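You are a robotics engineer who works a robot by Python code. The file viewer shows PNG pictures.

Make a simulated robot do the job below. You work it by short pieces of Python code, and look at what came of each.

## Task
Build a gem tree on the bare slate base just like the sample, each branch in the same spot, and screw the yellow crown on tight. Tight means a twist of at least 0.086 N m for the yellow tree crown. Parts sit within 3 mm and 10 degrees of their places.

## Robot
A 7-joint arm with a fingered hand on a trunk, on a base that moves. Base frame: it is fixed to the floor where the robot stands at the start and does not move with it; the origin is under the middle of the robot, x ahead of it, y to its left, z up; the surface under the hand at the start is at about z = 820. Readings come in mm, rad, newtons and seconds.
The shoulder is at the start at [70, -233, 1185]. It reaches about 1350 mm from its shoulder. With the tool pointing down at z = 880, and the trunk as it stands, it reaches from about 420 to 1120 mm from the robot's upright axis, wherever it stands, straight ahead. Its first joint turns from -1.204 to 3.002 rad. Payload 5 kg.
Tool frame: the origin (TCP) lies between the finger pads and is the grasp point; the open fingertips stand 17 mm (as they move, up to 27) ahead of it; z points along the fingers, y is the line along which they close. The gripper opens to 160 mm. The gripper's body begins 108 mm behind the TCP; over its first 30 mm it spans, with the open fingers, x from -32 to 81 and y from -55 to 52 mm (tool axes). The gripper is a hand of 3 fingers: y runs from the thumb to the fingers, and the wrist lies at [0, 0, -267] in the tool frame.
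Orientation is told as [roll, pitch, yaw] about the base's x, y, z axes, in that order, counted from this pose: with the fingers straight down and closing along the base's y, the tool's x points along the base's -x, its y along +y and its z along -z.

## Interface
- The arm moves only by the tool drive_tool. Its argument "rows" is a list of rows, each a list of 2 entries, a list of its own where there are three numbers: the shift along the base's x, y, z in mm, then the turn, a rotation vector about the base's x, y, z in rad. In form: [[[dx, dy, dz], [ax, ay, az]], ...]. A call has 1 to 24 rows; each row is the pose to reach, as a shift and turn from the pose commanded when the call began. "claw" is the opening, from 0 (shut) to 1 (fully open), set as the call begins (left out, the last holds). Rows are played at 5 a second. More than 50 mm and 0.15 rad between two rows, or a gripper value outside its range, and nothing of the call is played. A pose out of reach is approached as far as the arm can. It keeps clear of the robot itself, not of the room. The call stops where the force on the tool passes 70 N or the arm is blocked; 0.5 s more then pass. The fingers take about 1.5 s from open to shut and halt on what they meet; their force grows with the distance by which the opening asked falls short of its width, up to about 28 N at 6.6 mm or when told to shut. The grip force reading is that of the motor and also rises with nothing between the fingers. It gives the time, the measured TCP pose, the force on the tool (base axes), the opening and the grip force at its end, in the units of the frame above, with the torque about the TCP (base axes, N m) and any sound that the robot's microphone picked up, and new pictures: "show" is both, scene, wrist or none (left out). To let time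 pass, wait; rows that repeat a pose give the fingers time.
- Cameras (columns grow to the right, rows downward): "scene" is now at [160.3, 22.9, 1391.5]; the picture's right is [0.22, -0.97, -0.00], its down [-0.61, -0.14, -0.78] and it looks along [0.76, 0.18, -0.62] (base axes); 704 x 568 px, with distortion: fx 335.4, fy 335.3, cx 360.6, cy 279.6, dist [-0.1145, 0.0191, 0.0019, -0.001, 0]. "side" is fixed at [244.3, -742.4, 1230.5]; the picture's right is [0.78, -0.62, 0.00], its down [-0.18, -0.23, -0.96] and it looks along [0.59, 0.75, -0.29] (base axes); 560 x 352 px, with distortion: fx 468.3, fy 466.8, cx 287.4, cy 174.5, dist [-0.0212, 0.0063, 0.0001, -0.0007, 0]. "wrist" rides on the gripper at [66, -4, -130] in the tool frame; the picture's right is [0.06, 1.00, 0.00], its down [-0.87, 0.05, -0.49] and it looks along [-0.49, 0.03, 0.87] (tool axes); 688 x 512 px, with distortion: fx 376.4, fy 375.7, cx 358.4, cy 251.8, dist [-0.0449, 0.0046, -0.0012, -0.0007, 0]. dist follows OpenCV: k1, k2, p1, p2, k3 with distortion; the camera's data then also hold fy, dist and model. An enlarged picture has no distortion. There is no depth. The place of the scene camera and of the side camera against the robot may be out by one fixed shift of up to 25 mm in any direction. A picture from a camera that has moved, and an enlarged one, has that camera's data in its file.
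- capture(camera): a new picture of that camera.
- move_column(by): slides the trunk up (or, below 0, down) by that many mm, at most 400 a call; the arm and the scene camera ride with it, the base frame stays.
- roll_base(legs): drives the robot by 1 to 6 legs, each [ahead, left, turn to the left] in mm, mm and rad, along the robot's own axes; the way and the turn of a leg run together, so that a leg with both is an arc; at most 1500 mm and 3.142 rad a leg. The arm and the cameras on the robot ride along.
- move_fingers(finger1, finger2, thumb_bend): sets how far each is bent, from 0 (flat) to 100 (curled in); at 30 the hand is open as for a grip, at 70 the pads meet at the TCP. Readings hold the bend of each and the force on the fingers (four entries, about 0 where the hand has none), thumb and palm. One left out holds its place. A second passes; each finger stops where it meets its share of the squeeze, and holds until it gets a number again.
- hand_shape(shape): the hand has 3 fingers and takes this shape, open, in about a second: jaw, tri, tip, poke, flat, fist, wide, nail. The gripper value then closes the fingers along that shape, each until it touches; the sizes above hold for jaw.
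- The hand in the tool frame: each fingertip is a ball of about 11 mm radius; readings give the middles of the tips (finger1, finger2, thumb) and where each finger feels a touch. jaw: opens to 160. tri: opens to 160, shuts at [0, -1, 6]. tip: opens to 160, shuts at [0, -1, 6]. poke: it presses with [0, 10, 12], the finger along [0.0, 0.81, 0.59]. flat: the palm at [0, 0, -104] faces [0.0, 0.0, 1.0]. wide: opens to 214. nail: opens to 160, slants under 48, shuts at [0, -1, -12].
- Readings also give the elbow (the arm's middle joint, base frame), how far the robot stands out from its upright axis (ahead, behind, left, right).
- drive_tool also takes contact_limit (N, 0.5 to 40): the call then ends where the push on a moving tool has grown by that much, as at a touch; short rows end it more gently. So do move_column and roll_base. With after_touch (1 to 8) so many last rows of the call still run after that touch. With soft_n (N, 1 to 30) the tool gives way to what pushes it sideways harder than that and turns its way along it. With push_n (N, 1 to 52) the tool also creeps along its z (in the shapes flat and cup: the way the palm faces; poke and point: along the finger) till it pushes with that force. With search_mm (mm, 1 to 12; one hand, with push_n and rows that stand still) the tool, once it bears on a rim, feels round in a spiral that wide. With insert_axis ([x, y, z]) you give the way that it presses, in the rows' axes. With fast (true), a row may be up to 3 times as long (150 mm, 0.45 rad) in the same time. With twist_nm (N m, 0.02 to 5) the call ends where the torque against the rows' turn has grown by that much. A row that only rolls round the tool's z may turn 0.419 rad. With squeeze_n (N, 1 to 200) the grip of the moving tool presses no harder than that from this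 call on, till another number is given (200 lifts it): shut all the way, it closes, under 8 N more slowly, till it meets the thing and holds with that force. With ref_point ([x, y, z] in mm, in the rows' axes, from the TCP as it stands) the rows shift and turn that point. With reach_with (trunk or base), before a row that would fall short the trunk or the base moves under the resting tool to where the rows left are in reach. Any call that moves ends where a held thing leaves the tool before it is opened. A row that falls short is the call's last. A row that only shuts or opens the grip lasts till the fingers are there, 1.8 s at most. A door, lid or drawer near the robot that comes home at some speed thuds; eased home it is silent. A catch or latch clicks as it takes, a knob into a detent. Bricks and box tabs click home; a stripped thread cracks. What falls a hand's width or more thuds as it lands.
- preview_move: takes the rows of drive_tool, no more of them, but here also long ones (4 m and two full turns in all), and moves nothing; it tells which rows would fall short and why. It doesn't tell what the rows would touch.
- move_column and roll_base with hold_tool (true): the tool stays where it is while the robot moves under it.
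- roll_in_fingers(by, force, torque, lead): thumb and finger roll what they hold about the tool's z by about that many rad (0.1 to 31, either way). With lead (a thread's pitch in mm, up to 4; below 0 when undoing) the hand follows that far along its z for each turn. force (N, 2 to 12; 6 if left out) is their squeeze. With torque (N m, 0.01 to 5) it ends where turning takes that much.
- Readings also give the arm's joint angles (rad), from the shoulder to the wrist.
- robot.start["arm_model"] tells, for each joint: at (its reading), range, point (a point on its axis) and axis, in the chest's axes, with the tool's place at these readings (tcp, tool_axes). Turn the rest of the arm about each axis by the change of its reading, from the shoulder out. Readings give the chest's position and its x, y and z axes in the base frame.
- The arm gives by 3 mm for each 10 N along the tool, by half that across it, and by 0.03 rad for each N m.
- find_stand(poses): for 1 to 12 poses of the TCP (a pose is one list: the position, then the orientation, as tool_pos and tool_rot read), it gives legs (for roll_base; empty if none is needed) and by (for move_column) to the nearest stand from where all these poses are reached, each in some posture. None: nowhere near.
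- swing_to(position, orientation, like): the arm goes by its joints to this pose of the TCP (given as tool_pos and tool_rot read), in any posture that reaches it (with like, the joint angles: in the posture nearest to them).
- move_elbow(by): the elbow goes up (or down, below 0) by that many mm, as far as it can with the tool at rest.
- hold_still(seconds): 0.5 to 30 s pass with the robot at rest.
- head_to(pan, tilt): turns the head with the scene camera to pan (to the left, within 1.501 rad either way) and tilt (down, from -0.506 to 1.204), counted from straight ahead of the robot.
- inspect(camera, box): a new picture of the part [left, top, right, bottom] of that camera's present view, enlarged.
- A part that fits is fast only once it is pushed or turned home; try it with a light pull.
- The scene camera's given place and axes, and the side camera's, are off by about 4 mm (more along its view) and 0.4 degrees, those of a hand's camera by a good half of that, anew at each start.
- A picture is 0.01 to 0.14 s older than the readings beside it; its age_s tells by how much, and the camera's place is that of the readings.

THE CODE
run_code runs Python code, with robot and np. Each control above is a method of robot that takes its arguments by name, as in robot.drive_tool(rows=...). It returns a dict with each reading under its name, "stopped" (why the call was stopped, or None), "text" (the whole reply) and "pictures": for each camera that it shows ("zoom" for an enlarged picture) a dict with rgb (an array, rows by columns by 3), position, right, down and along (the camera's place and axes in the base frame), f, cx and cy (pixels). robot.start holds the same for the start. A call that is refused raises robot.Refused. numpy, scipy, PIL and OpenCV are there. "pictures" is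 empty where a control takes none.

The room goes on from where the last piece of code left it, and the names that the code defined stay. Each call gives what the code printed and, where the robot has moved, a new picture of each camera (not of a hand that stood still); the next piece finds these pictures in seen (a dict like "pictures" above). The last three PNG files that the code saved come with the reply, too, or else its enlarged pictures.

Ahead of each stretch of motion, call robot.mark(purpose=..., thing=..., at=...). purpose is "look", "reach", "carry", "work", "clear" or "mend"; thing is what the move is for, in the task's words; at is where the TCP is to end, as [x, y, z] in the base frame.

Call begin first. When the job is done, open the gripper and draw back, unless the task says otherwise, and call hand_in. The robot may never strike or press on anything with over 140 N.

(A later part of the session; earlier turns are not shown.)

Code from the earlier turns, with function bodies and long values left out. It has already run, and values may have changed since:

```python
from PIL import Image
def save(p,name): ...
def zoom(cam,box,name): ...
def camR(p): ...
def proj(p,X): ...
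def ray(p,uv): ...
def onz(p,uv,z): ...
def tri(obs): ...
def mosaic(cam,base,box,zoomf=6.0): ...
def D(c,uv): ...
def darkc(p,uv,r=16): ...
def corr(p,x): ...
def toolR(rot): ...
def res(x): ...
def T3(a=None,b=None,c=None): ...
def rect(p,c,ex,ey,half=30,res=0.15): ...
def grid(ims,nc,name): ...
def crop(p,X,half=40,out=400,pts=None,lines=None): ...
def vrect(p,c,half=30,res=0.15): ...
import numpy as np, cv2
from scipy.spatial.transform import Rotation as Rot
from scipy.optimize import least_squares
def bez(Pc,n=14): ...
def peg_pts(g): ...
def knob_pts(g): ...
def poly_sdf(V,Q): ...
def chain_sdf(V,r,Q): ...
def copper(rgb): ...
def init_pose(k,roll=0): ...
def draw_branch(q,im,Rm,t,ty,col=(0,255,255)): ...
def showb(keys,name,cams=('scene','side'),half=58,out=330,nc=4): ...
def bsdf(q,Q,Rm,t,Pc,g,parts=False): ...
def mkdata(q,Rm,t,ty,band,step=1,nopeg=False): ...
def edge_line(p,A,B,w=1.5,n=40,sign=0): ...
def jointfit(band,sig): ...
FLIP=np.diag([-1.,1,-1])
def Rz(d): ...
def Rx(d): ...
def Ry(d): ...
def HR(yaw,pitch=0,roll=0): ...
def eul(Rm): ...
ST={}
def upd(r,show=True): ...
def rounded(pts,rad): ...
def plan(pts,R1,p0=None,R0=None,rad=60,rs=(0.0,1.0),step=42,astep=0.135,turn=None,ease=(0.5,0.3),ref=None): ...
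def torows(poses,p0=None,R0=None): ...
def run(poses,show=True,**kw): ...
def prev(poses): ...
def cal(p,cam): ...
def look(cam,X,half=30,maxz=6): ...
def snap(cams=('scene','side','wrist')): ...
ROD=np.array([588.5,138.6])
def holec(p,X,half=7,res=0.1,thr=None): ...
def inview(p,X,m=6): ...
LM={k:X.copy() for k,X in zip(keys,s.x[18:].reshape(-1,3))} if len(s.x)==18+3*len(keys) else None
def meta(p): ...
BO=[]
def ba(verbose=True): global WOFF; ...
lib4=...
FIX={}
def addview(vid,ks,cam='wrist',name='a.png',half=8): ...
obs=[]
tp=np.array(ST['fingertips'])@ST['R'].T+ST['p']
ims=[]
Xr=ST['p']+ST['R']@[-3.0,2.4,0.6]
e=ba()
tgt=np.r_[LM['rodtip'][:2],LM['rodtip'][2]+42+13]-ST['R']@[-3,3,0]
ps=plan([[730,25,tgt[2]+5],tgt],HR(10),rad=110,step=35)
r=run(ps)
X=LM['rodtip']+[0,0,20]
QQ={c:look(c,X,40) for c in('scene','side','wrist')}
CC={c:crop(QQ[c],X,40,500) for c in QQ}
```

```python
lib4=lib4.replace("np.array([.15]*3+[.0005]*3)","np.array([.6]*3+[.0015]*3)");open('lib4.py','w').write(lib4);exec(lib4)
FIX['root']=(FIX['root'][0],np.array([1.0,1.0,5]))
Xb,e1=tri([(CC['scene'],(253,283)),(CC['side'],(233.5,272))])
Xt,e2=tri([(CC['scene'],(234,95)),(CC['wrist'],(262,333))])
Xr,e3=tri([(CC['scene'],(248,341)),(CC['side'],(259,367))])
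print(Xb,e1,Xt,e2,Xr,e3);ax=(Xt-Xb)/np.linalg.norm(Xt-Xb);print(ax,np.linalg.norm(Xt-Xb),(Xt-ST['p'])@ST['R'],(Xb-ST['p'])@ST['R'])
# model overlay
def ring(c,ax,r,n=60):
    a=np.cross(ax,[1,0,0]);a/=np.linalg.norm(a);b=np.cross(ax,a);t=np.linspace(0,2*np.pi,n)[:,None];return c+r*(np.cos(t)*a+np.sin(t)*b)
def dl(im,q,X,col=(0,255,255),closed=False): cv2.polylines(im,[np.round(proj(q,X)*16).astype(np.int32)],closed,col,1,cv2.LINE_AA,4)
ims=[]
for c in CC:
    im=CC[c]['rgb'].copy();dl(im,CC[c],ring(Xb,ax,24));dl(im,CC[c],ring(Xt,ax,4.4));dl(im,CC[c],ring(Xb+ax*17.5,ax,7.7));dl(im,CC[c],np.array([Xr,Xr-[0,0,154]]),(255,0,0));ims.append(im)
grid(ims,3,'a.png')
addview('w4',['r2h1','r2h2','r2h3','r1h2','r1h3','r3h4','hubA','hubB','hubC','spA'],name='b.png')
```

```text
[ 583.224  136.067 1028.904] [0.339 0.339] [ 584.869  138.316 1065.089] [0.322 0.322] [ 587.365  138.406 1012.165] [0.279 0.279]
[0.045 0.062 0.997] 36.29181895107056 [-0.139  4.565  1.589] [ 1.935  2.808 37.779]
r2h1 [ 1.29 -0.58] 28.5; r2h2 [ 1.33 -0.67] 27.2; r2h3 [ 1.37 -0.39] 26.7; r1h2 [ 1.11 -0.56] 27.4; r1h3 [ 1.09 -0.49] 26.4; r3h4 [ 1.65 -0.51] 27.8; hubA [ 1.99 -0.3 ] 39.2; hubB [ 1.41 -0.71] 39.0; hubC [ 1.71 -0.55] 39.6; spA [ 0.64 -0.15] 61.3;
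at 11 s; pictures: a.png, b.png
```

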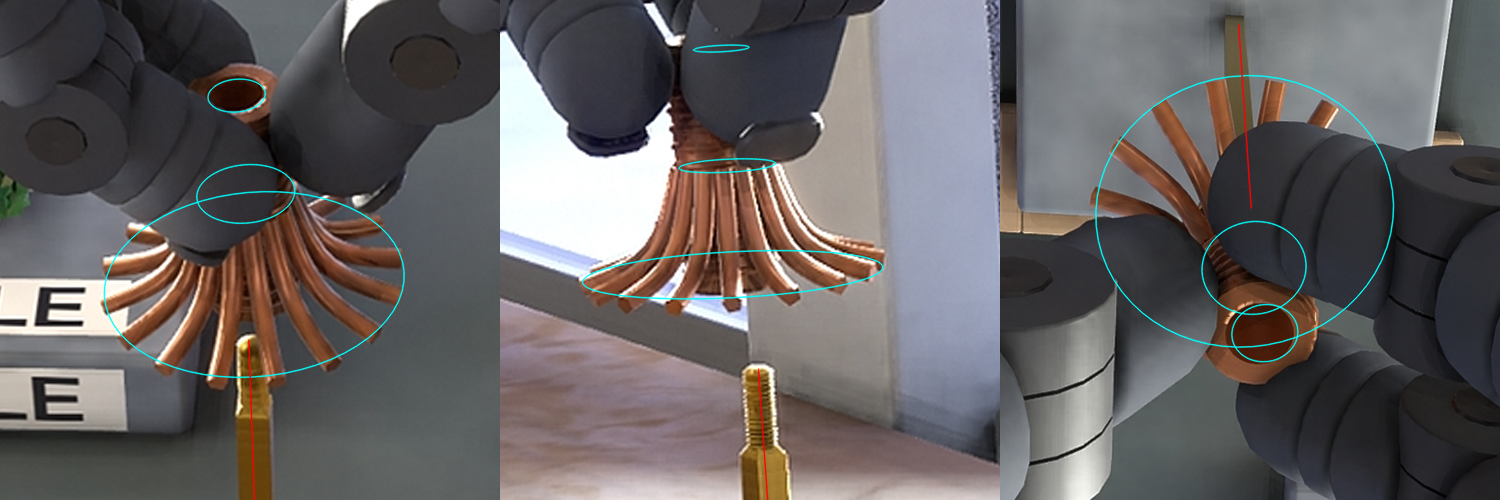

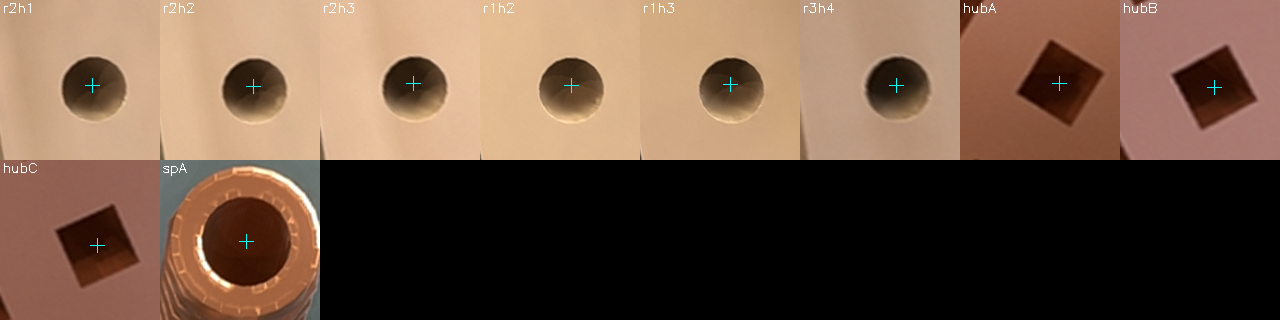

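```python
lib6=r'''
def crop(p,X,half=40,out=400):
    X=np.array(X,float); d=X-p['position']; dist=np.linalg.norm(d); d/=dist
    if p.get('cam')=='wrist' or d[2]<-0.9: ex=np.array(p['right'])-d*np.dot(p['right'],d)
    else: ex=np.cross(d,[0,0,1.])
    ex/=np.linalg.norm(ex); ey=np.cross(d,ex)
    q={'position':p['position'],'right':ex,'down':ey,'along':d,'f':dist*out/2/half,'cx':(out-1)/2,'cy':(out-1)/2,'cam':p.get('cam')}
    q['rgb']=rect(p,X,ex,-ey,half,2*half/out-1e-9)
    return q
def ring(c,ax,r,n=60):
    ax=np.array(ax,float);a=np.cross(ax,[1,0,0]);a/=np.linalg.norm(a);b=np.cross(ax,a);t=np.linspace(0,2*np.pi,n)[:,None];return c+r*(np.cos(t)*a+np.sin(t)*b)
def dl(im,q,X,col=(0,255,255),closed=False): cv2.polylines(im,[np.round(proj(q,X)*16).astype(np.int32)],closed,col,1,cv2.LINE_AA,4)
def see(X,half=30,out=400,cams=('scene','side','wrist'),name='a.png',draw=None,fresh=True):
    global QQ,CC
    if fresh: snap(cams)
    QQ={c:look(c,X,half) for c in cams};CC={c:crop(QQ[c],X,half,out) for c in cams};ims=[]
    for c in cams:
        im=CC[c]['rgb'].copy()
        if draw: draw(im,CC[c])
        ims.append(im)
    if name: grid(ims,len(ims),name)
def holec(p,X,half=7,res=0.1):
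    """outline of a dark hole in a level face: centre, area"""
    im=rect(p,X,(1,0,0),(0,1,0),half+1,res);g=cv2.GaussianBlur(im[...,0].astype(np.float32),(0,0),1.0);n=g.shape[0];c=n//2
    yy,xx=np.mgrid[:n,:n];rr=np.hypot(xx-c,yy-c)*res
    bg=np.percentile(g[(rr>5)&(rr<6.5)],60);fg=np.percentile(g[rr<2.0],70)
    m=(g<(bg+fg)/2).astype(np.uint8);k,l=cv2.connectedComponents(m);v=l[rr<1.5];v=v[v>0]
    if len(v)==0: return None
    ys,xs=np.nonzero(l==np.bincount(v).argmax())
    if xs.min()==0 or ys.min()==0 or xs.max()==n-1 or ys.max()==n-1: return None
    c0=np.array([xs.mean(),ys.mean()]);ar=len(xs)*res*res
    if ar<34:
        a=np.linspace(0,2*np.pi,72,endpoint=False);U=np.c_[np.cos(a),np.sin(a)]
        for w in (0.9,0.45):
            r=np.arange(3.2-w,3.2+w,0.03)/res;S=cv2.remap(g,(c0[0]+U[:,:1]*r).astype(np.float32),(c0[1]+U[:,1:]*r).astype(np.float32),cv2.INTER_LINEAR)
            rb=r[np.gradient(cv2.GaussianBlur(S,(0,0),1.5),axis=1).argmax(1)]
            s=least_squares(lambda x:U@x[:2]+x[2]-rb,[0,0,32],loss='cauchy',f_scale=0.7);c0=c0+s.x[:2]
        ar=np.pi*(s.x[2]*res)**2
    return np.array(X)+[(c0[0]-(n-1)/2)*res,-(c0[1]-(n-1)/2)*res,0],ar
'''
open('lib6.py','w').write(lib6);exec(lib6)
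BO[:]=[o for o in BO if o[0] not in('w4',)]
addview('w4',['r2h1','r2h2','r2h3','r1h2','r1h3','r3h4','hubA','hubB','hubC','spA'],name=None)
e=ba()
ax=np.array([0.005,0.052,1]);ax/=np.linalg.norm(ax)
dR=Rot.from_rotvec(np.cross(ax,[0,0,1])).as_matrix()
foot=Xb-ax*1.7
want=np.r_[Xr[:2],Xr[2]+4]
R1=dR@ST['R'];p1=want+dR@(ST['p']-foot);print(p1)
robot.mark(purpose='carry',thing='tree root',at=[587,136,911])
r=run(plan([p1],R1,step=6,astep=0.03,ease=(0,0)))
see(LM['rodtip']+[0,0,15],35,500,('scene','side'),draw=lambda im,q:dl(im,q,np.array([Xr+[0,0,60],Xr-[0,0,30]]),(255,0,0)))
```

```text
r2h1 [ 1.4  -0.87] 31.8; r2h2 [ 1.48 -1.05] 31.6; r2h3 [ 1.49 -0.84] 31.6; r1h2 [ 1.14 -0.95] 31.7; r1h3 [ 1.15 -0.94] 31.3; r3h4 [ 1.79 -0.85] 31.3; hubA [ 1.99 -0.3 ] 39.3; hubB [ 1.41 -0.7 ] 38.7; hubC [ 1.68 -0.5 ] 38.6; spA [ 0.64 -0.15] 61.3; 
[[ 9.08 -0.31 16.32  0.71  1.23 -1.27]
 [ 9.    1.45 14.93  1.59  0.56  3.51]
 [-1.5   0.07 -1.67 -3.54  0.52  1.81]] 
sd [0.99 1.09 1.3 ] [1.51 1.6  2.14] rms 0.31
{'w2': [1.17, -0.66, 0.56, 0.81, -0.75, 0.28], 'w3': [-0.56, 0.45, 0.41, 0.53, -0.1, -1.07], 'w4': [-0.29, 0.34, -0.41, -0.2, 0.59, -0.57], 'wrist0': [0.07, -0.05, -0.02, -1.11, -0.25, 0.77]}
{'r2h1': [683.7, -34.6, 847.2], 'r3h3': [845.8, -120.7, 847.2], 'root': [751.3, 13.6, 871.3], 'hubA': [902.1, 117.9, 845.2], 'hubB': [929.2, -177.9, 845.1], 'hubC': [826.9, -200.9, 845.1], 'spA': [563.3, 280.4, 862.7], 'spB': [631.9, 292.3, 862.6], 'rodtip': [588.0, 137.9, 1011.0], 'rodfoot': [587.5, 137.9, 857.1]}
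[ 589.452  134.181 1055.503]
t 11.8 stop None p [587.2, 134.9, 1056.0] rpy [ 2.8 -0.8 10.3] F [-0.5, 0.0, -1.4] T [0.02, 0.02, 0.02] open 1.3 gf 4.7 ff [0.0, 3.8, 0.1, 0.0, 3.6, 0.1] 
  tips [[13.8, 8.0, 5.4], [-14.6, 13.0, 7.3], [-0.4, -13.6, 4.9]] q [2.218, 0.192, -1.806, 1.972, -1.161, 0.522, 1.651] {'touch': [None, [-7.8, 7.6, 6.3], [-1.9, -2.8, 5.0]], "joints allow a turn about the tool's z of": [1.396, -4.887]}
at 12 s; pictures: scene, wrist, side, a.png
```

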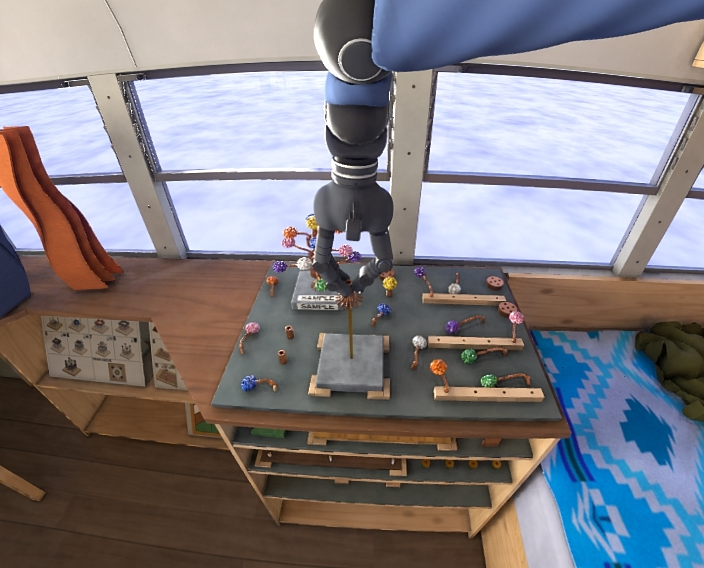

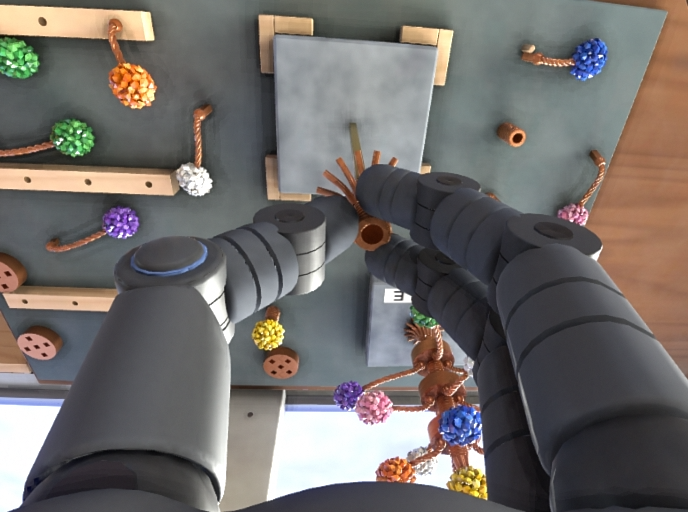

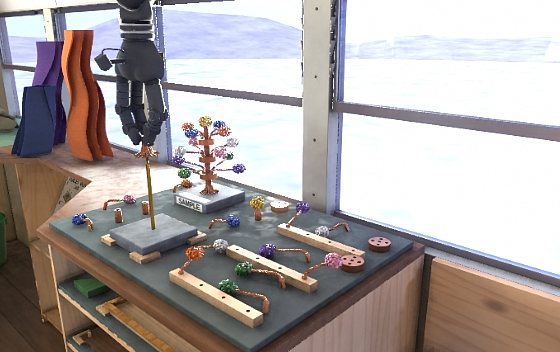

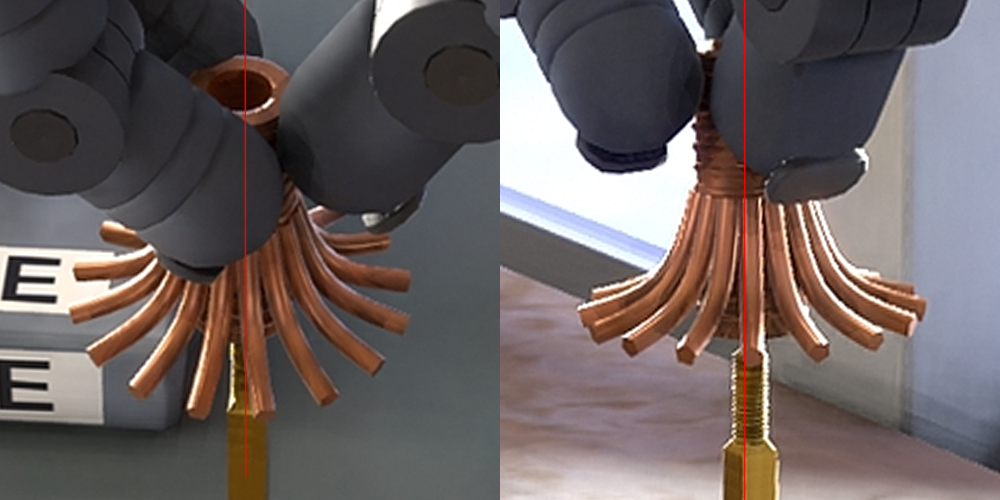

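```python
snap(('wrist',))
addview('w5',['r2h1','r2h2','r2h3','r1h2','r3h3','r3h4','hubA','hubB','spA'],name=None);e=ba()
p=ST['p']+[-0.6,-1.0,0]
robot.mark(purpose='carry',thing='tree root',at=[587,134,912])
zs=[1054,1050,1044,1036,1026,1014,1000,985,970,955,940,926,916,912.5]
r=run([(np.r_[p[:2],z],ST['R']) for z in zs],contact_limit=3.5)
print(r['text'][:300])
see(np.r_[ROD,930],100,500,('scene','side'))
```

```text
r2h1 [-0.95  1.21] 31.3; r2h2 [-1.12  1.53] 31.0; r2h3 failed None
r1h2 failed None
r3h3 failed None
r3h4 failed None
hubA [-1.18  0.17] 38.7; hubB failed None
spA [0.4  0.61] 60.6; 
[[ 9.12  0.14 16.21  0.64  1.18 -1.83]
 [ 8.58  2.04 14.93  1.51  0.51  2.92]
 [-1.37  0.13 -1.81 -3.53 -0.02  1.73]] 
sd [0.99 1.09 1.28] [1.44 1.5  2.08] rms 0.31
{'w3': [-0.6, 0.51, 0.32, 0.7, 0.04, -1.34], 'w4': [-0.22, 0.44, -0.6, 0.18, 0.65, -0.98], 'w5': [-0.11, -0.27, 0.64, -1.44, -0.5, 1.54], 'wrist0': [0.17, -0.03, -0.23, -0.68, -0.26, 0.37]}
{'r2h1': [683.6, -34.5, 847.3], 'r3h3': [845.6, -120.7, 847.2], 'root': [751.2, 13.6, 871.3], 'hubA': [902.0, 117.9, 845.3], 'hubB': [929.0, -177.8, 845.2], 'hubC': [826.7, -200.9, 845.2], 'spA': [563.5, 280.5, 862.7], 'spB': [632.0, 292.4, 862.7], 'rodtip': [588.0, 138.1, 1011.0], 'rodfoot': [587.5, 138.0, 857.2]}
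t 18.2 stop None p [586.9, 133.1, 912.7] rpy [ 2.8 -0.8 10.3] F [0.2, -0.2, 0.3] T [0.05, 0.0, 0.0] open 1.4 gf 4.4 ff [0.1, 4.2, 0.0, 0.0, 3.4, 0.0] 
  tips [[13.8, 8.0, 5.4], [-15.2, 11.8, 7.0], [-0.4, -13.6, 4.9]] q [2.051, 0.154, -1.913, 2.021, -1.082, 0.291, 1.691] {'touch': [None, [-8.0, 7.4, 5.6], [-2.3, -3.3, 5.6]], "joints allow a turn about the tool's z of": [1.396, -4.887]}
clock: 18.2
tool_pos: [586.9, 133.1, 912.7]
tool_rot: [0.048, -0.014, 0.179]
ft_force: [0.2, -0.2, 0.3]
torque: [0.05, 0.0, 0.0]
opening: 1.4
gripper_force: 4.4
shape: tip
bend: [71.0, 69.0, 69.0]
finger forces: [0.1, 4.2, 0.0, 0.0, 3.4, 0.0]
fingertips: [[13.8, 8.0, 5.4], [-15.2, 11.8, 7.0], [-0.4,
at 18 s; pictures: scene, wrist, side, a.png
```

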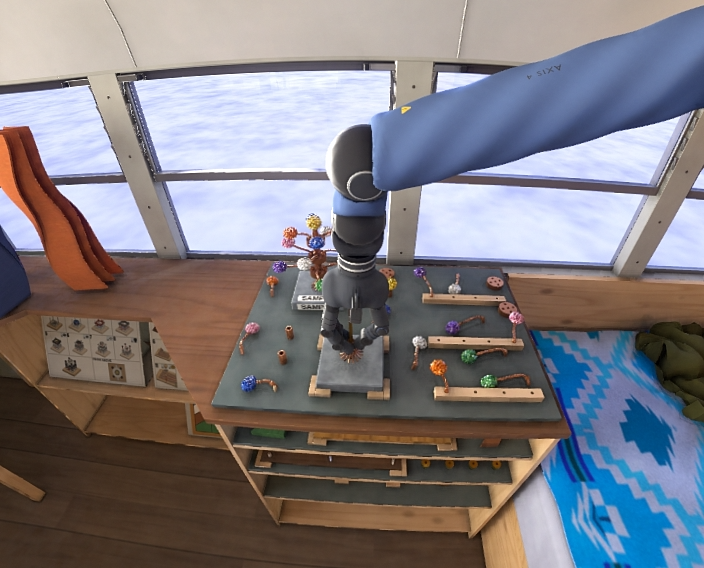

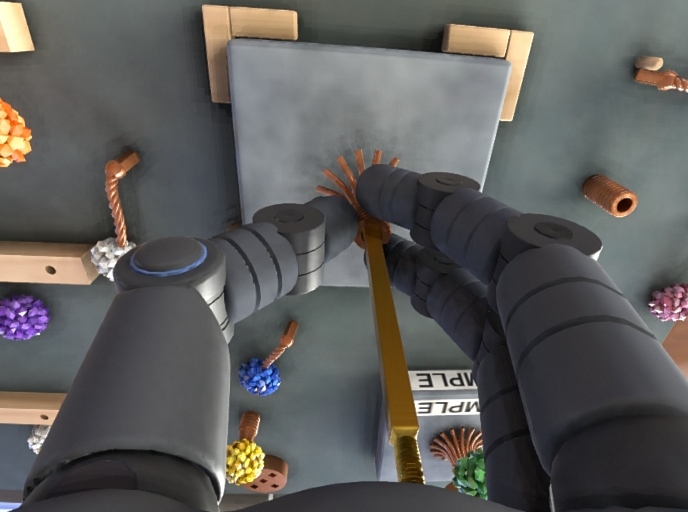

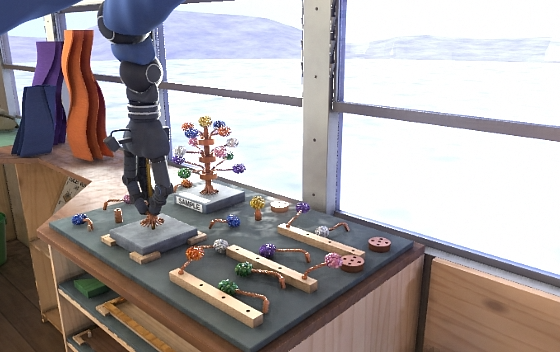

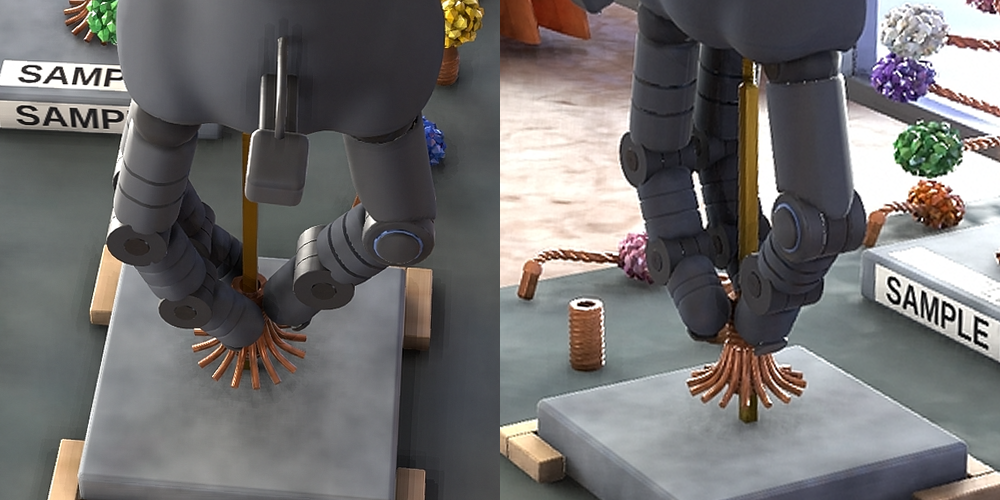

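```python
MAT=LM['hubB'][2]-13.4;print(MAT)
robot.mark(purpose='clear',thing='tree root',at=(ST['p']+[0,0,3]).tolist())
r=run([(ST['p'],ST['R'])],claw=0.2)
R1=HR(28.3)
g=np.r_[LM['hubB'][:2],MAT+32]-R1[:,1]*1.9
robot.mark(purpose='reach',thing='first hub',at=g.tolist())
ps=plan([[650,143,975],[880,-130,950],g+[0,0,45],g],R1,rad=55,rs=(0.2,0.85))
print(len(ps))
r=run(ps,claw=0.35)
see(LM['hubB'],50,400)
```

```text
831.8398979406525
t 19.4 stop None p [586.7, 133.0, 912.7] rpy [ 2.8 -0.8 10.3] F [0.4, 0.1, 0.2] T [0.02, 0.03, -0.01] open 31.1 gf 0.0 ff [0.1, 0.1, 0.1, 0.0, 0.0, 0.1] 
  tips [[14.7, 24.8, 6.2], [-15.0, 25.3, 5.8], [-0.1, -28.6, 4.9]] q [2.051, 0.155, -1.913, 2.021, -1.082, 0.291, 1.691] {'mean force': [0.77, 0.11, 0.07], "joints allow a turn about the tool's z of": [1.396, -4.887]}
15
t 22.8 stop None p [931.3, -179.7, 863.0] rpy [ 0.3  0.2 27.8] F [-0.1, -0.2, 0.0] T [-0.01, 0.0, 0.0] open 55.4 gf 0.0 ff [0.1, 0.0, 0.0, 0.1, 0.1, 0.0] 
  tips [[15.8, 38.6, 6.1], [-14.9, 37.9, 5.9], [-0.5, -40.4, 5.5]] q [1.946, 0.358, -2.231, 1.33, -1.141, 0.461, 0.468] {"joints allow a turn about the tool's z of": [2.618, -3.665]}
at 23 s; pictures: scene, wrist, side, a.png
```

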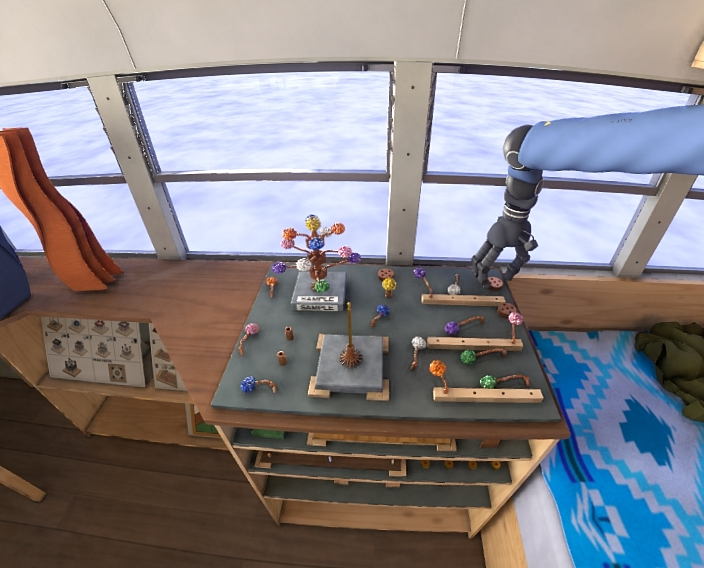

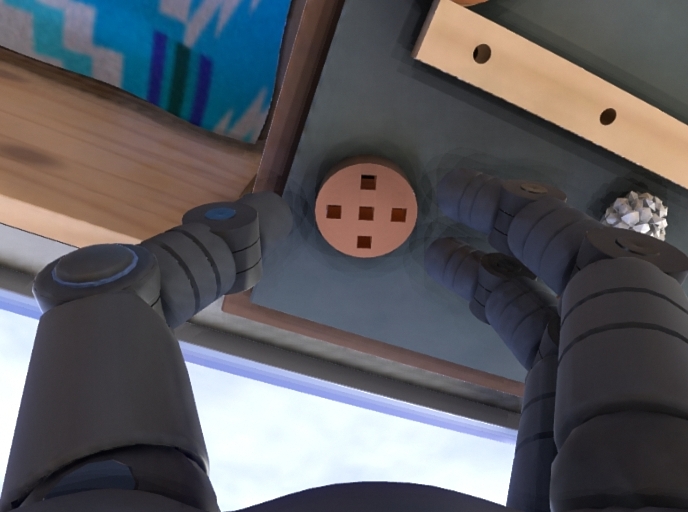

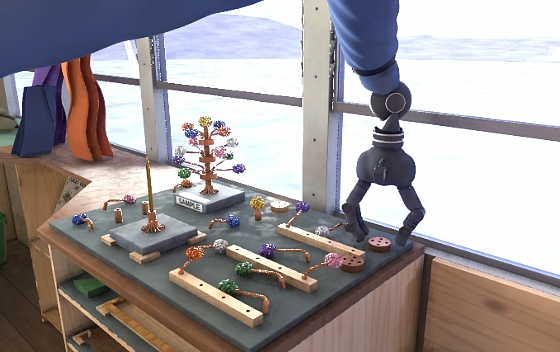

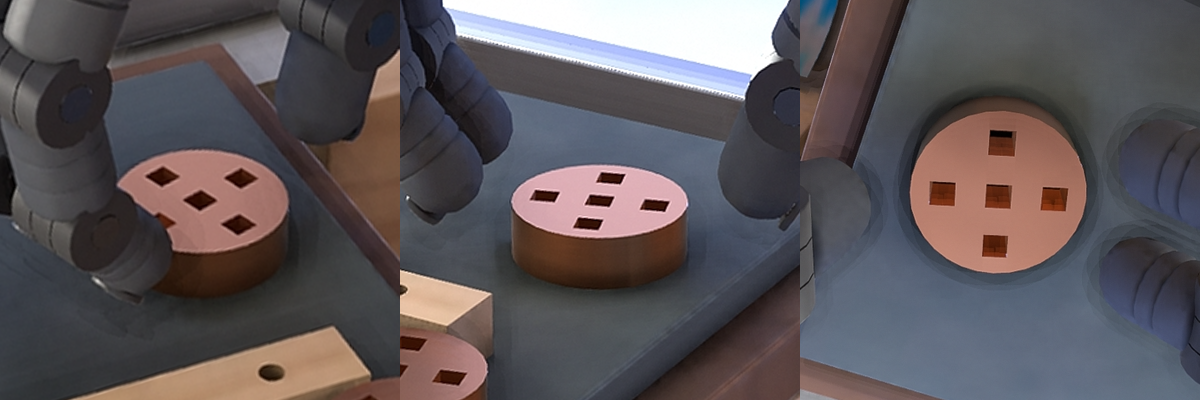

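```python
lib7=r'''
HG={'R':22.0,'hr':14.0,'hs':6.3,'th':13.4}
def hub_edges(which=(0,1,2,3,4),rim=True):
    """points, outward normals (towards the dark side for holes), ids"""
    P=[];N=[];I=[];h=HG['hs']/2
    cs=[(0,0)]+[(HG['hr']*np.cos(a),HG['hr']*np.sin(a)) for a in np.arange(4)*np.pi/2]
    for i in which:
        for n in ((1,0),(0,1),(-1,0),(0,-1)):
            for t in np.linspace(-0.7,0.7,7)*h:
                P.append([cs[i][0]+n[0]*h-n[1]*t,cs[i][1]+n[1]*h+n[0]*t,0]);N.append([-n[0],-n[1],0]);I.append(i)
    if rim:
        for a in np.linspace(0,2*np.pi,72,endpoint=False): P.append([HG['R']*np.cos(a),HG['R']*np.sin(a),0]);N.append([np.cos(a),np.sin(a),0]);I.append(9)
    return np.array(P,float),np.array(N,float),np.array(I)
def esearch(g,uv,nn,w,pol=-1,n=41):
    s=np.linspace(-1,1,n)[None,:]*np.reshape(w,(-1,1));tt=np.c_[-nn[:,1],nn[:,0]];S=0
    for k in(-1.5,0,1.5):
        S=S+cv2.remap(g,(uv[:,:1]+k*tt[:,:1]+nn[:,:1]*s).astype(np.float32),(uv[:,1:]+k*tt[:,1:]+nn[:,1:]*s).astype(np.float32),cv2.INTER_LINEAR,borderMode=cv2.BORDER_REPLICATE)/3
    if S.ndim==2: S=S[...,None]
    s=np.broadcast_to(s,S.shape[:2]);gr=np.gradient(S,axis=1)/(s[:,1:2,None]-s[:,:1,None])
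    gr=np.linalg.norm(gr,axis=2) if pol==0 else gr[...,0]*pol
    gw=gr*(1-0.35*np.linspace(-1,1,n)**2);k=gw[:,1:-1].argmax(1)+1;i=np.arange(len(k))
    a,b,c=gr[i,k-1],gr[i,k],gr[i,k+1];dd=np.clip(0.5*(a-c)/np.minimum(a-2*b+c,-1e-6),-0.5,0.5)
    return s[i,k]+dd*(s[:,1]-s[:,0]),b
def fit_hub(qs,Rm,t,sig=(5,5,5,0.1,0.1,0.2),ws=(2.0,1.2,0.6,0.35),which=(0,1,2,3,4),rim=True,hide=None,verbose=True):
    P,N,I=hub_edges(which,rim);R0,t0=Rm.copy(),np.array(t,float);x=np.zeros(6)
    gs=[cv2.GaussianBlur(q['rgb'][...,0].astype(np.float32),(0,0),1.0) for q in qs]
    po=lambda x:(Rot.from_rotvec(x[3:]).as_matrix()@R0,t0+x[:3])
    for w in ws:
        Rm,t=po(x);dat=[]
        for q,g in zip(qs,gs):
            X=P@Rm.T+t;uv=proj(q,X);T=np.cross([0,0,1],N)@Rm.T;tv=proj(q,X+0.1*T)-uv;nv=proj(q,X+0.1*N@Rm.T)-uv
            nn=np.c_[-tv[:,1],tv[:,0]];nn/=np.linalg.norm(nn,axis=1)[:,None];sc=(nn*nv).sum(1)/0.1;nn*=np.sign(sc)[:,None];sc=np.abs(sc)
            d,m=esearch(g,uv,nn,np.maximum(w*sc,2.0));H,W=g.shape
            ok=(m>0.25*np.percentile(m,70))&(uv[:,0]>4)&(uv[:,0]<W-4)&(uv[:,1]>4)&(uv[:,1]<H-4)
            if hide is not None: ok&=~hide(q,X)
            dat.append((q,P[ok],uv[ok]+nn[ok]*d[ok,None],nn[ok]))
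        def res(x):
            Rm,t=po(x);return np.concatenate([((proj(q,p@Rm.T+t)-u)*n).sum(1)/0.7 for q,p,u,n in dat]+[x/np.array(sig)*0.2])
        def res2(x):
            r=res(x);r[:-6]=np.sign(r[:-6])*np.sqrt(fs*fs*np.log1p((r[:-6]/fs)**2));r[-6:]*=15;return r
        fs=max(1.0,w*3);s=least_squares(res2,x,x_scale=[1,1,1,.03,.03,.03]);x=s.x
    r=res(x)[:-6];Rm,t=po(x)
    if verbose: print('hub',t.round(2),'rpy',Rot.from_matrix(Rm).as_euler('xyz',degrees=True).round(2),'inl',int((np.abs(r)<1.5).sum()),'/',len(r),'med',np.median(np.abs(r)).round(2))
    return Rm,t
def draw_hub(im,q,Rm,t,col=(0,255,255)):
    h=HG['hs']/2;dl(im,q,ring(t,Rm[:,2],HG['R']),col)
    for c in [(0,0)]+[(HG['hr']*np.cos(a),HG['hr']*np.sin(a)) for a in np.arange(4)*np.pi/2]:
        dl(im,q,np.array([[c[0]+a*h,c[1]+b*h,0] for a,b in((1,1),(-1,1),(-1,-1),(1,-1))])@Rm.T+t,col,True)
def totool(X): return (np.array(X)-ST['p'])@ST['R']
'''
open('lib7.py','w').write(lib7);exec(lib7)
Q1={c:look(c,LM['hubB'],25) for c in('wrist','side','scene')}
for c in Q1:
    Rm,t=fit_hub([Q1[c]],Rz(28.3),LM['hubB'],sig=(5,5,5 if c=='wrist' else 0.01,0.002,0.002,0.2));print(c,totool(t))
Rm,t=fit_hub([Q1['wrist']],Rz(28.3),LM['hubB'])
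im=Q1['wrist']['rgb'].copy();draw_hub(im,Q1['wrist'],Rm,t);Image.fromarray(im).save('a.png')
addview('w6',['hubB','r3h4','r3h3'],name=None);e=ba()
```

```text
hub [ 928.44 -178.57  845.15] rpy [ 0.01  0.   28.16] inl 211 / 212 med 0.38
wrist [ 1.951  2.226 17.865]
hub [ 928.61 -178.08  845.24] rpy [ 0.    0.   28.15] inl 212 / 212 med 0.16
side [ 1.571  2.582 17.781]
hub [ 928.8  -177.83  845.24] rpy [ 0.    0.   28.09] inl 182 / 182 med 0.18
scene [ 1.286  2.713 17.781]
hub [ 928.44 -178.57  845.16] rpy [ 0.08  0.04 28.18] inl 210 / 212 med 0.39
hubB [-0.66 -0.79] 42.1; r3h4 [-0.34 -0.66] 32.2; r3h3 [-0.39 -0.64] 32.3; 
[[ 9.05  0.57 16.49  0.72  1.19 -2.81]
 [ 7.73  2.21 15.18  1.57  0.58  1.89]
 [-1.35  0.39 -1.96 -3.51 -0.48  2.66]] 
sd [0.93 0.99 1.25] [1.4  1.24 1.59] rms 0.31
{'w4': [-0.24, 0.49, -0.61, 0.24, 0.67, -1.01], 'w5': [-0.13, -0.24, 0.63, -1.33, -0.49, 1.55], 'w6': [0.13, 0.18, 0.14, 0.06, -0.35, 0.36], 'wrist0': [0.22, -0.0, -0.22, -0.62, -0.35, 0.44]}
{'r2h1': [683.6, -34.5, 847.4], 'r3h3': [845.5, -120.9, 847.4], 'root': [751.3, 13.5, 871.5], 'hubA': [902.2, 117.6, 845.4], 'hubB': [928.8, -178.3, 845.3], 'hubC': [826.5, -201.1, 845.3], 'spA': [563.7, 280.6, 862.9], 'spB': [632.3, 292.5, 862.9], 'rodtip': [588.1, 138.1, 1011.2], 'rodfoot': [587.7, 138.1, 857.4]}
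at 23 s; pictures: a.png
```

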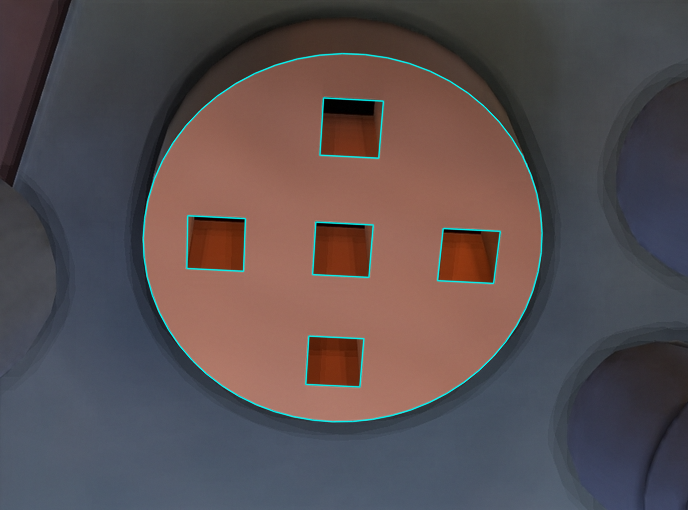

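```python
g=ST['p']+ST['R']@[1.3,0.3,0]
robot.mark(purpose='reach',thing='first hub',at=[g[0],g[1],849.])
R1=HR(28.0)
r=run([(np.r_[g[:2],z],R1) for z in (859,855.5,853,851.5,850,848.7,847.5)],contact_limit=2.0)
print(r['text'][:400])
see(LM['hubB'],50,400)
```

```text
t 24.7 stop stopped in row 7: the force on the tool changed by as much as was asked; the commanded pose now lies on the row's line, as far along as the tool got p [929.1, -177.8, 850.3] rpy [-0.2 -0.2 28.4] F [-0.7, -0.3, -0.2] T [-0.03, -0.02, 0.01] open 55.9 gf 0.2 ff [0.0, 0.0, 0.0, 0.0, 0.0, 0.0] 
  tips [[15.8, 38.6, 6.1], [-14.9, 37.9, 5.9], [-0.5, -40.4, 5.5]] q [1.916, 0.377, -2.178, 1.337, -1.175, 0.407, 0.45] {"joints allow a turn about the tool's z of": [2.618, -3.665], 'stopped in row 7': "the force on the tool changed by as much as was asked; the commanded pose now lies on the row's line, as far along as the tool got"}
clock: 24.7
tool_pos: [929.1, -177.8, 850.3]
tool_rot: [-0.003, -0.003, 0.495]
ft_force: [-0.7, -0.3, -0.2]
torque: [-0.03, -0.02, 0.01]
opening: 55.9
gripper_force: 0.2
shape: tip
bend: [56.0, 56.0, 56.0]
finger forces: [0.0, 0.0, 0.0, 0.0, 0.0, 0.0]
fingertips: [[15.8, 38.6, 6.1], [-14.9, 37.9, 5.9], [-0.5, -40.4, 5.5]]
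joint angles: [1.916, 0.377, -2.178, 1.337, -1.175, 0.407, 0.45]
elbow: [580
at 25 s; pictures: scene, wrist, side, a.png
```

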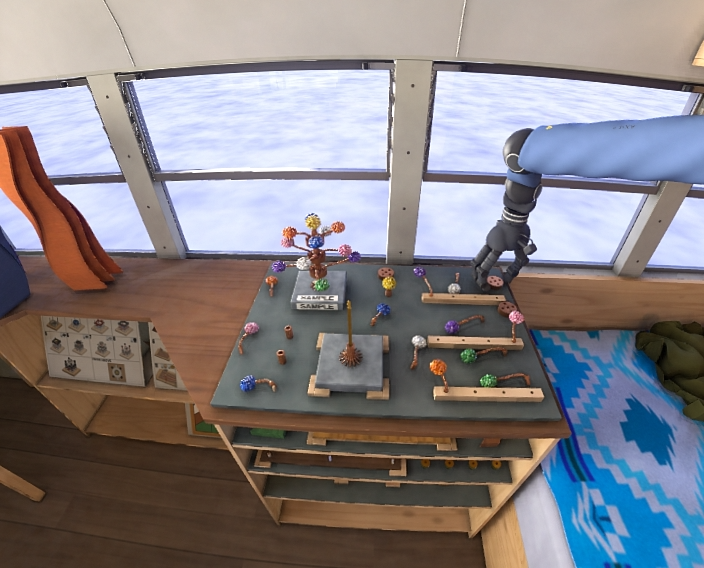

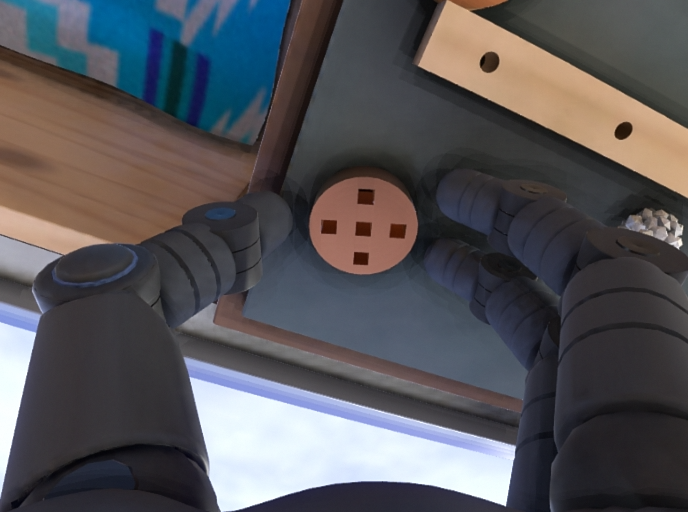

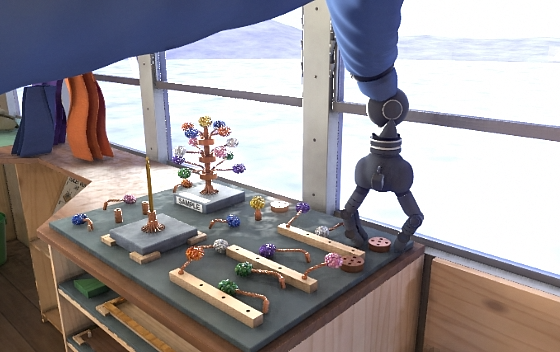

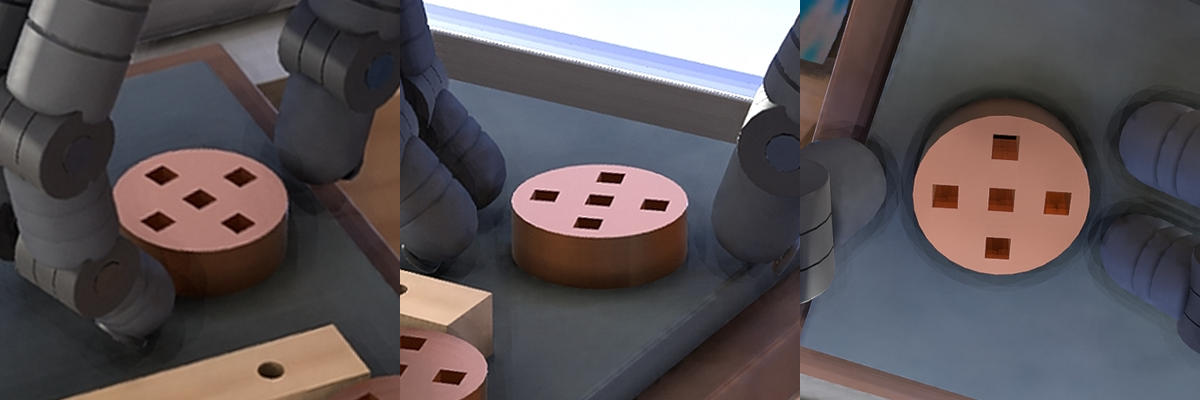

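```python
g=ST['p']+[0,0,-0.7]
robot.mark(purpose='reach',thing='first hub',at=g.tolist())
r=run([(g,ST['R'])]*4,claw=0.0,squeeze_n=10)
see(LM['hubB'],40,400)
Rm,t=fit_hub([QQ['wrist']],Rz(28.2),LM['hubB']);print(totool(t))
Rm,t=fit_hub([QQ['side'],QQ['scene']],Rz(28.2),LM['hubB']);print(totool(t))
```

```text
t 26.6 stop None p [928.8, -178.0, 850.1] rpy [-0.2 -0.2 28.4] F [-0.5, -0.1, 0.8] T [0.06, 0.01, -0.03] open 36.0 gf 7.7 ff [3.7, 3.9, 0.0, 0.0, 6.4, 0.0] 
  tips [[14.7, 25.8, 6.1], [-15.2, 28.1, 5.7], [0.6, -29.8, 4.5]] q [1.915, 0.377, -2.178, 1.337, -1.175, 0.408, 0.45] {'mean force': [-0.37, 0.39, 1.37], 'touch': [[12.4, 20.5, 9.4], [-11.9, 21.5, 7.7], [0.1, -21.3, 5.3]], "joints allow a turn about the tool's z of": [2.618, -3.665]}
hub [ 928.15 -177.5   845.84] rpy [-0.13 -0.03 27.73] inl 195 / 199 med 0.24
[0.345 0.756 4.256]
hub [ 928.69 -177.75  845.26] rpy [ 0.09  0.   27.89] inl 355 / 361 med 0.36
[-0.007  0.291  4.835]
at 27 s; pictures: scene, wrist, side, a.png
```

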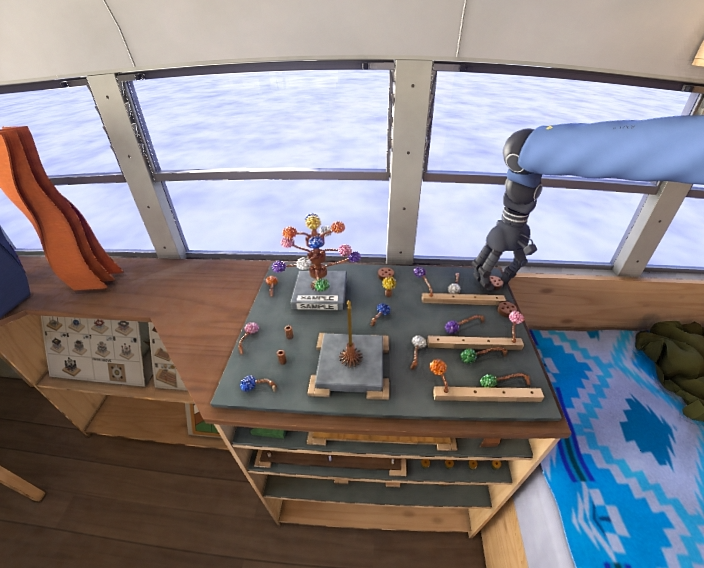

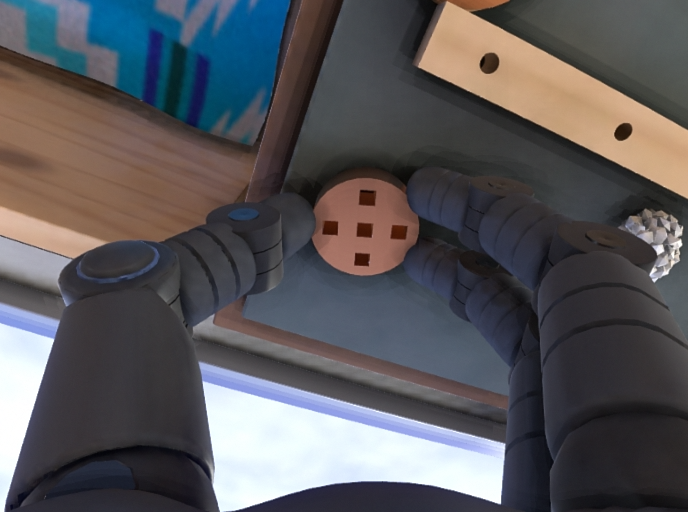

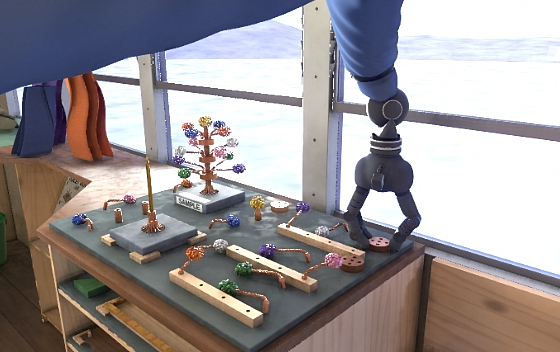

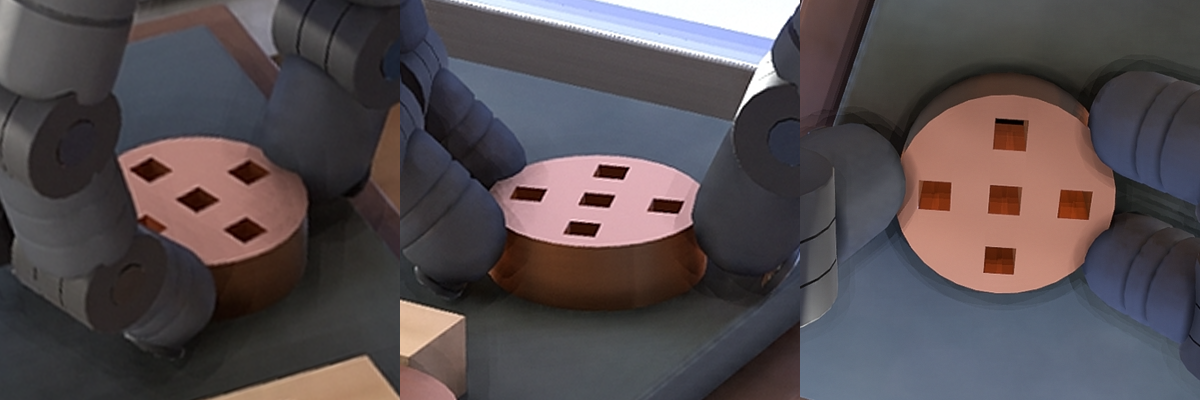

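```python
R1=HR(10.2)
tgt=np.r_[LM['rodtip'][:2],LM['rodtip'][2]+18+6]-R1@[0.2,0.5,0]
robot.mark(purpose='carry',thing='first hub',at=[tgt[0],tgt[1],916.])
ps=plan([ST['p']+[0,0,75],[640,85,1062],tgt+[0,0,22],tgt],R1,rad=70,rs=(0.15,0.85),step=40,ease=(0.25,0.25))
r=run(ps)
see(LM['rodtip']+[0,0,10],36,450)
Rm,t=fit_hub([QQ['wrist']],ST['R']@FLIP@Rz(-0.5),ST['p']+ST['R']@[0.3,0.7,4.5],ws=(3,2,1.2,0.6,0.35));print(totool(t))
Rm2,t2=fit_hub([QQ['scene'],QQ['side']],Rm,t);print(totool(t2))
```

```text
t 30.3 stop None p [589.6, 135.4, 1035.5] rpy [ 0.1  0.1 10. ] F [0.0, -0.8, -2.1] T [0.02, 0.03, -0.01] open 36.2 gf 10.2 ff [3.8, 4.9, 0.1, 0.1, 8.2, 0.0] 
  tips [[14.7, 25.8, 6.1], [-15.2, 28.1, 5.7], [0.4, -29.2, 4.0]] q [2.187, 0.157, -1.806, 1.953, -1.21, 0.511, 1.642] {'touch': [[10.6, 19.7, 5.8], [-13.3, 20.9, 5.7], [-0.1, -19.9, 5.1]], "joints allow a turn about the tool's z of": [1.396, -4.887]}
hub [ 589.62  137.71 1030.36] rpy [-0.6   0.39  9.  ] inl 176 / 177 med 0.27
[-0.431  2.257  5.141]
hub [ 589.45  138.31 1030.81] rpy [-0.98  0.4   8.94] inl 289 / 305 med 0.23
[-0.368  2.885  4.7  ]
at 30 s; pictures: scene, wrist, side, a.png
```

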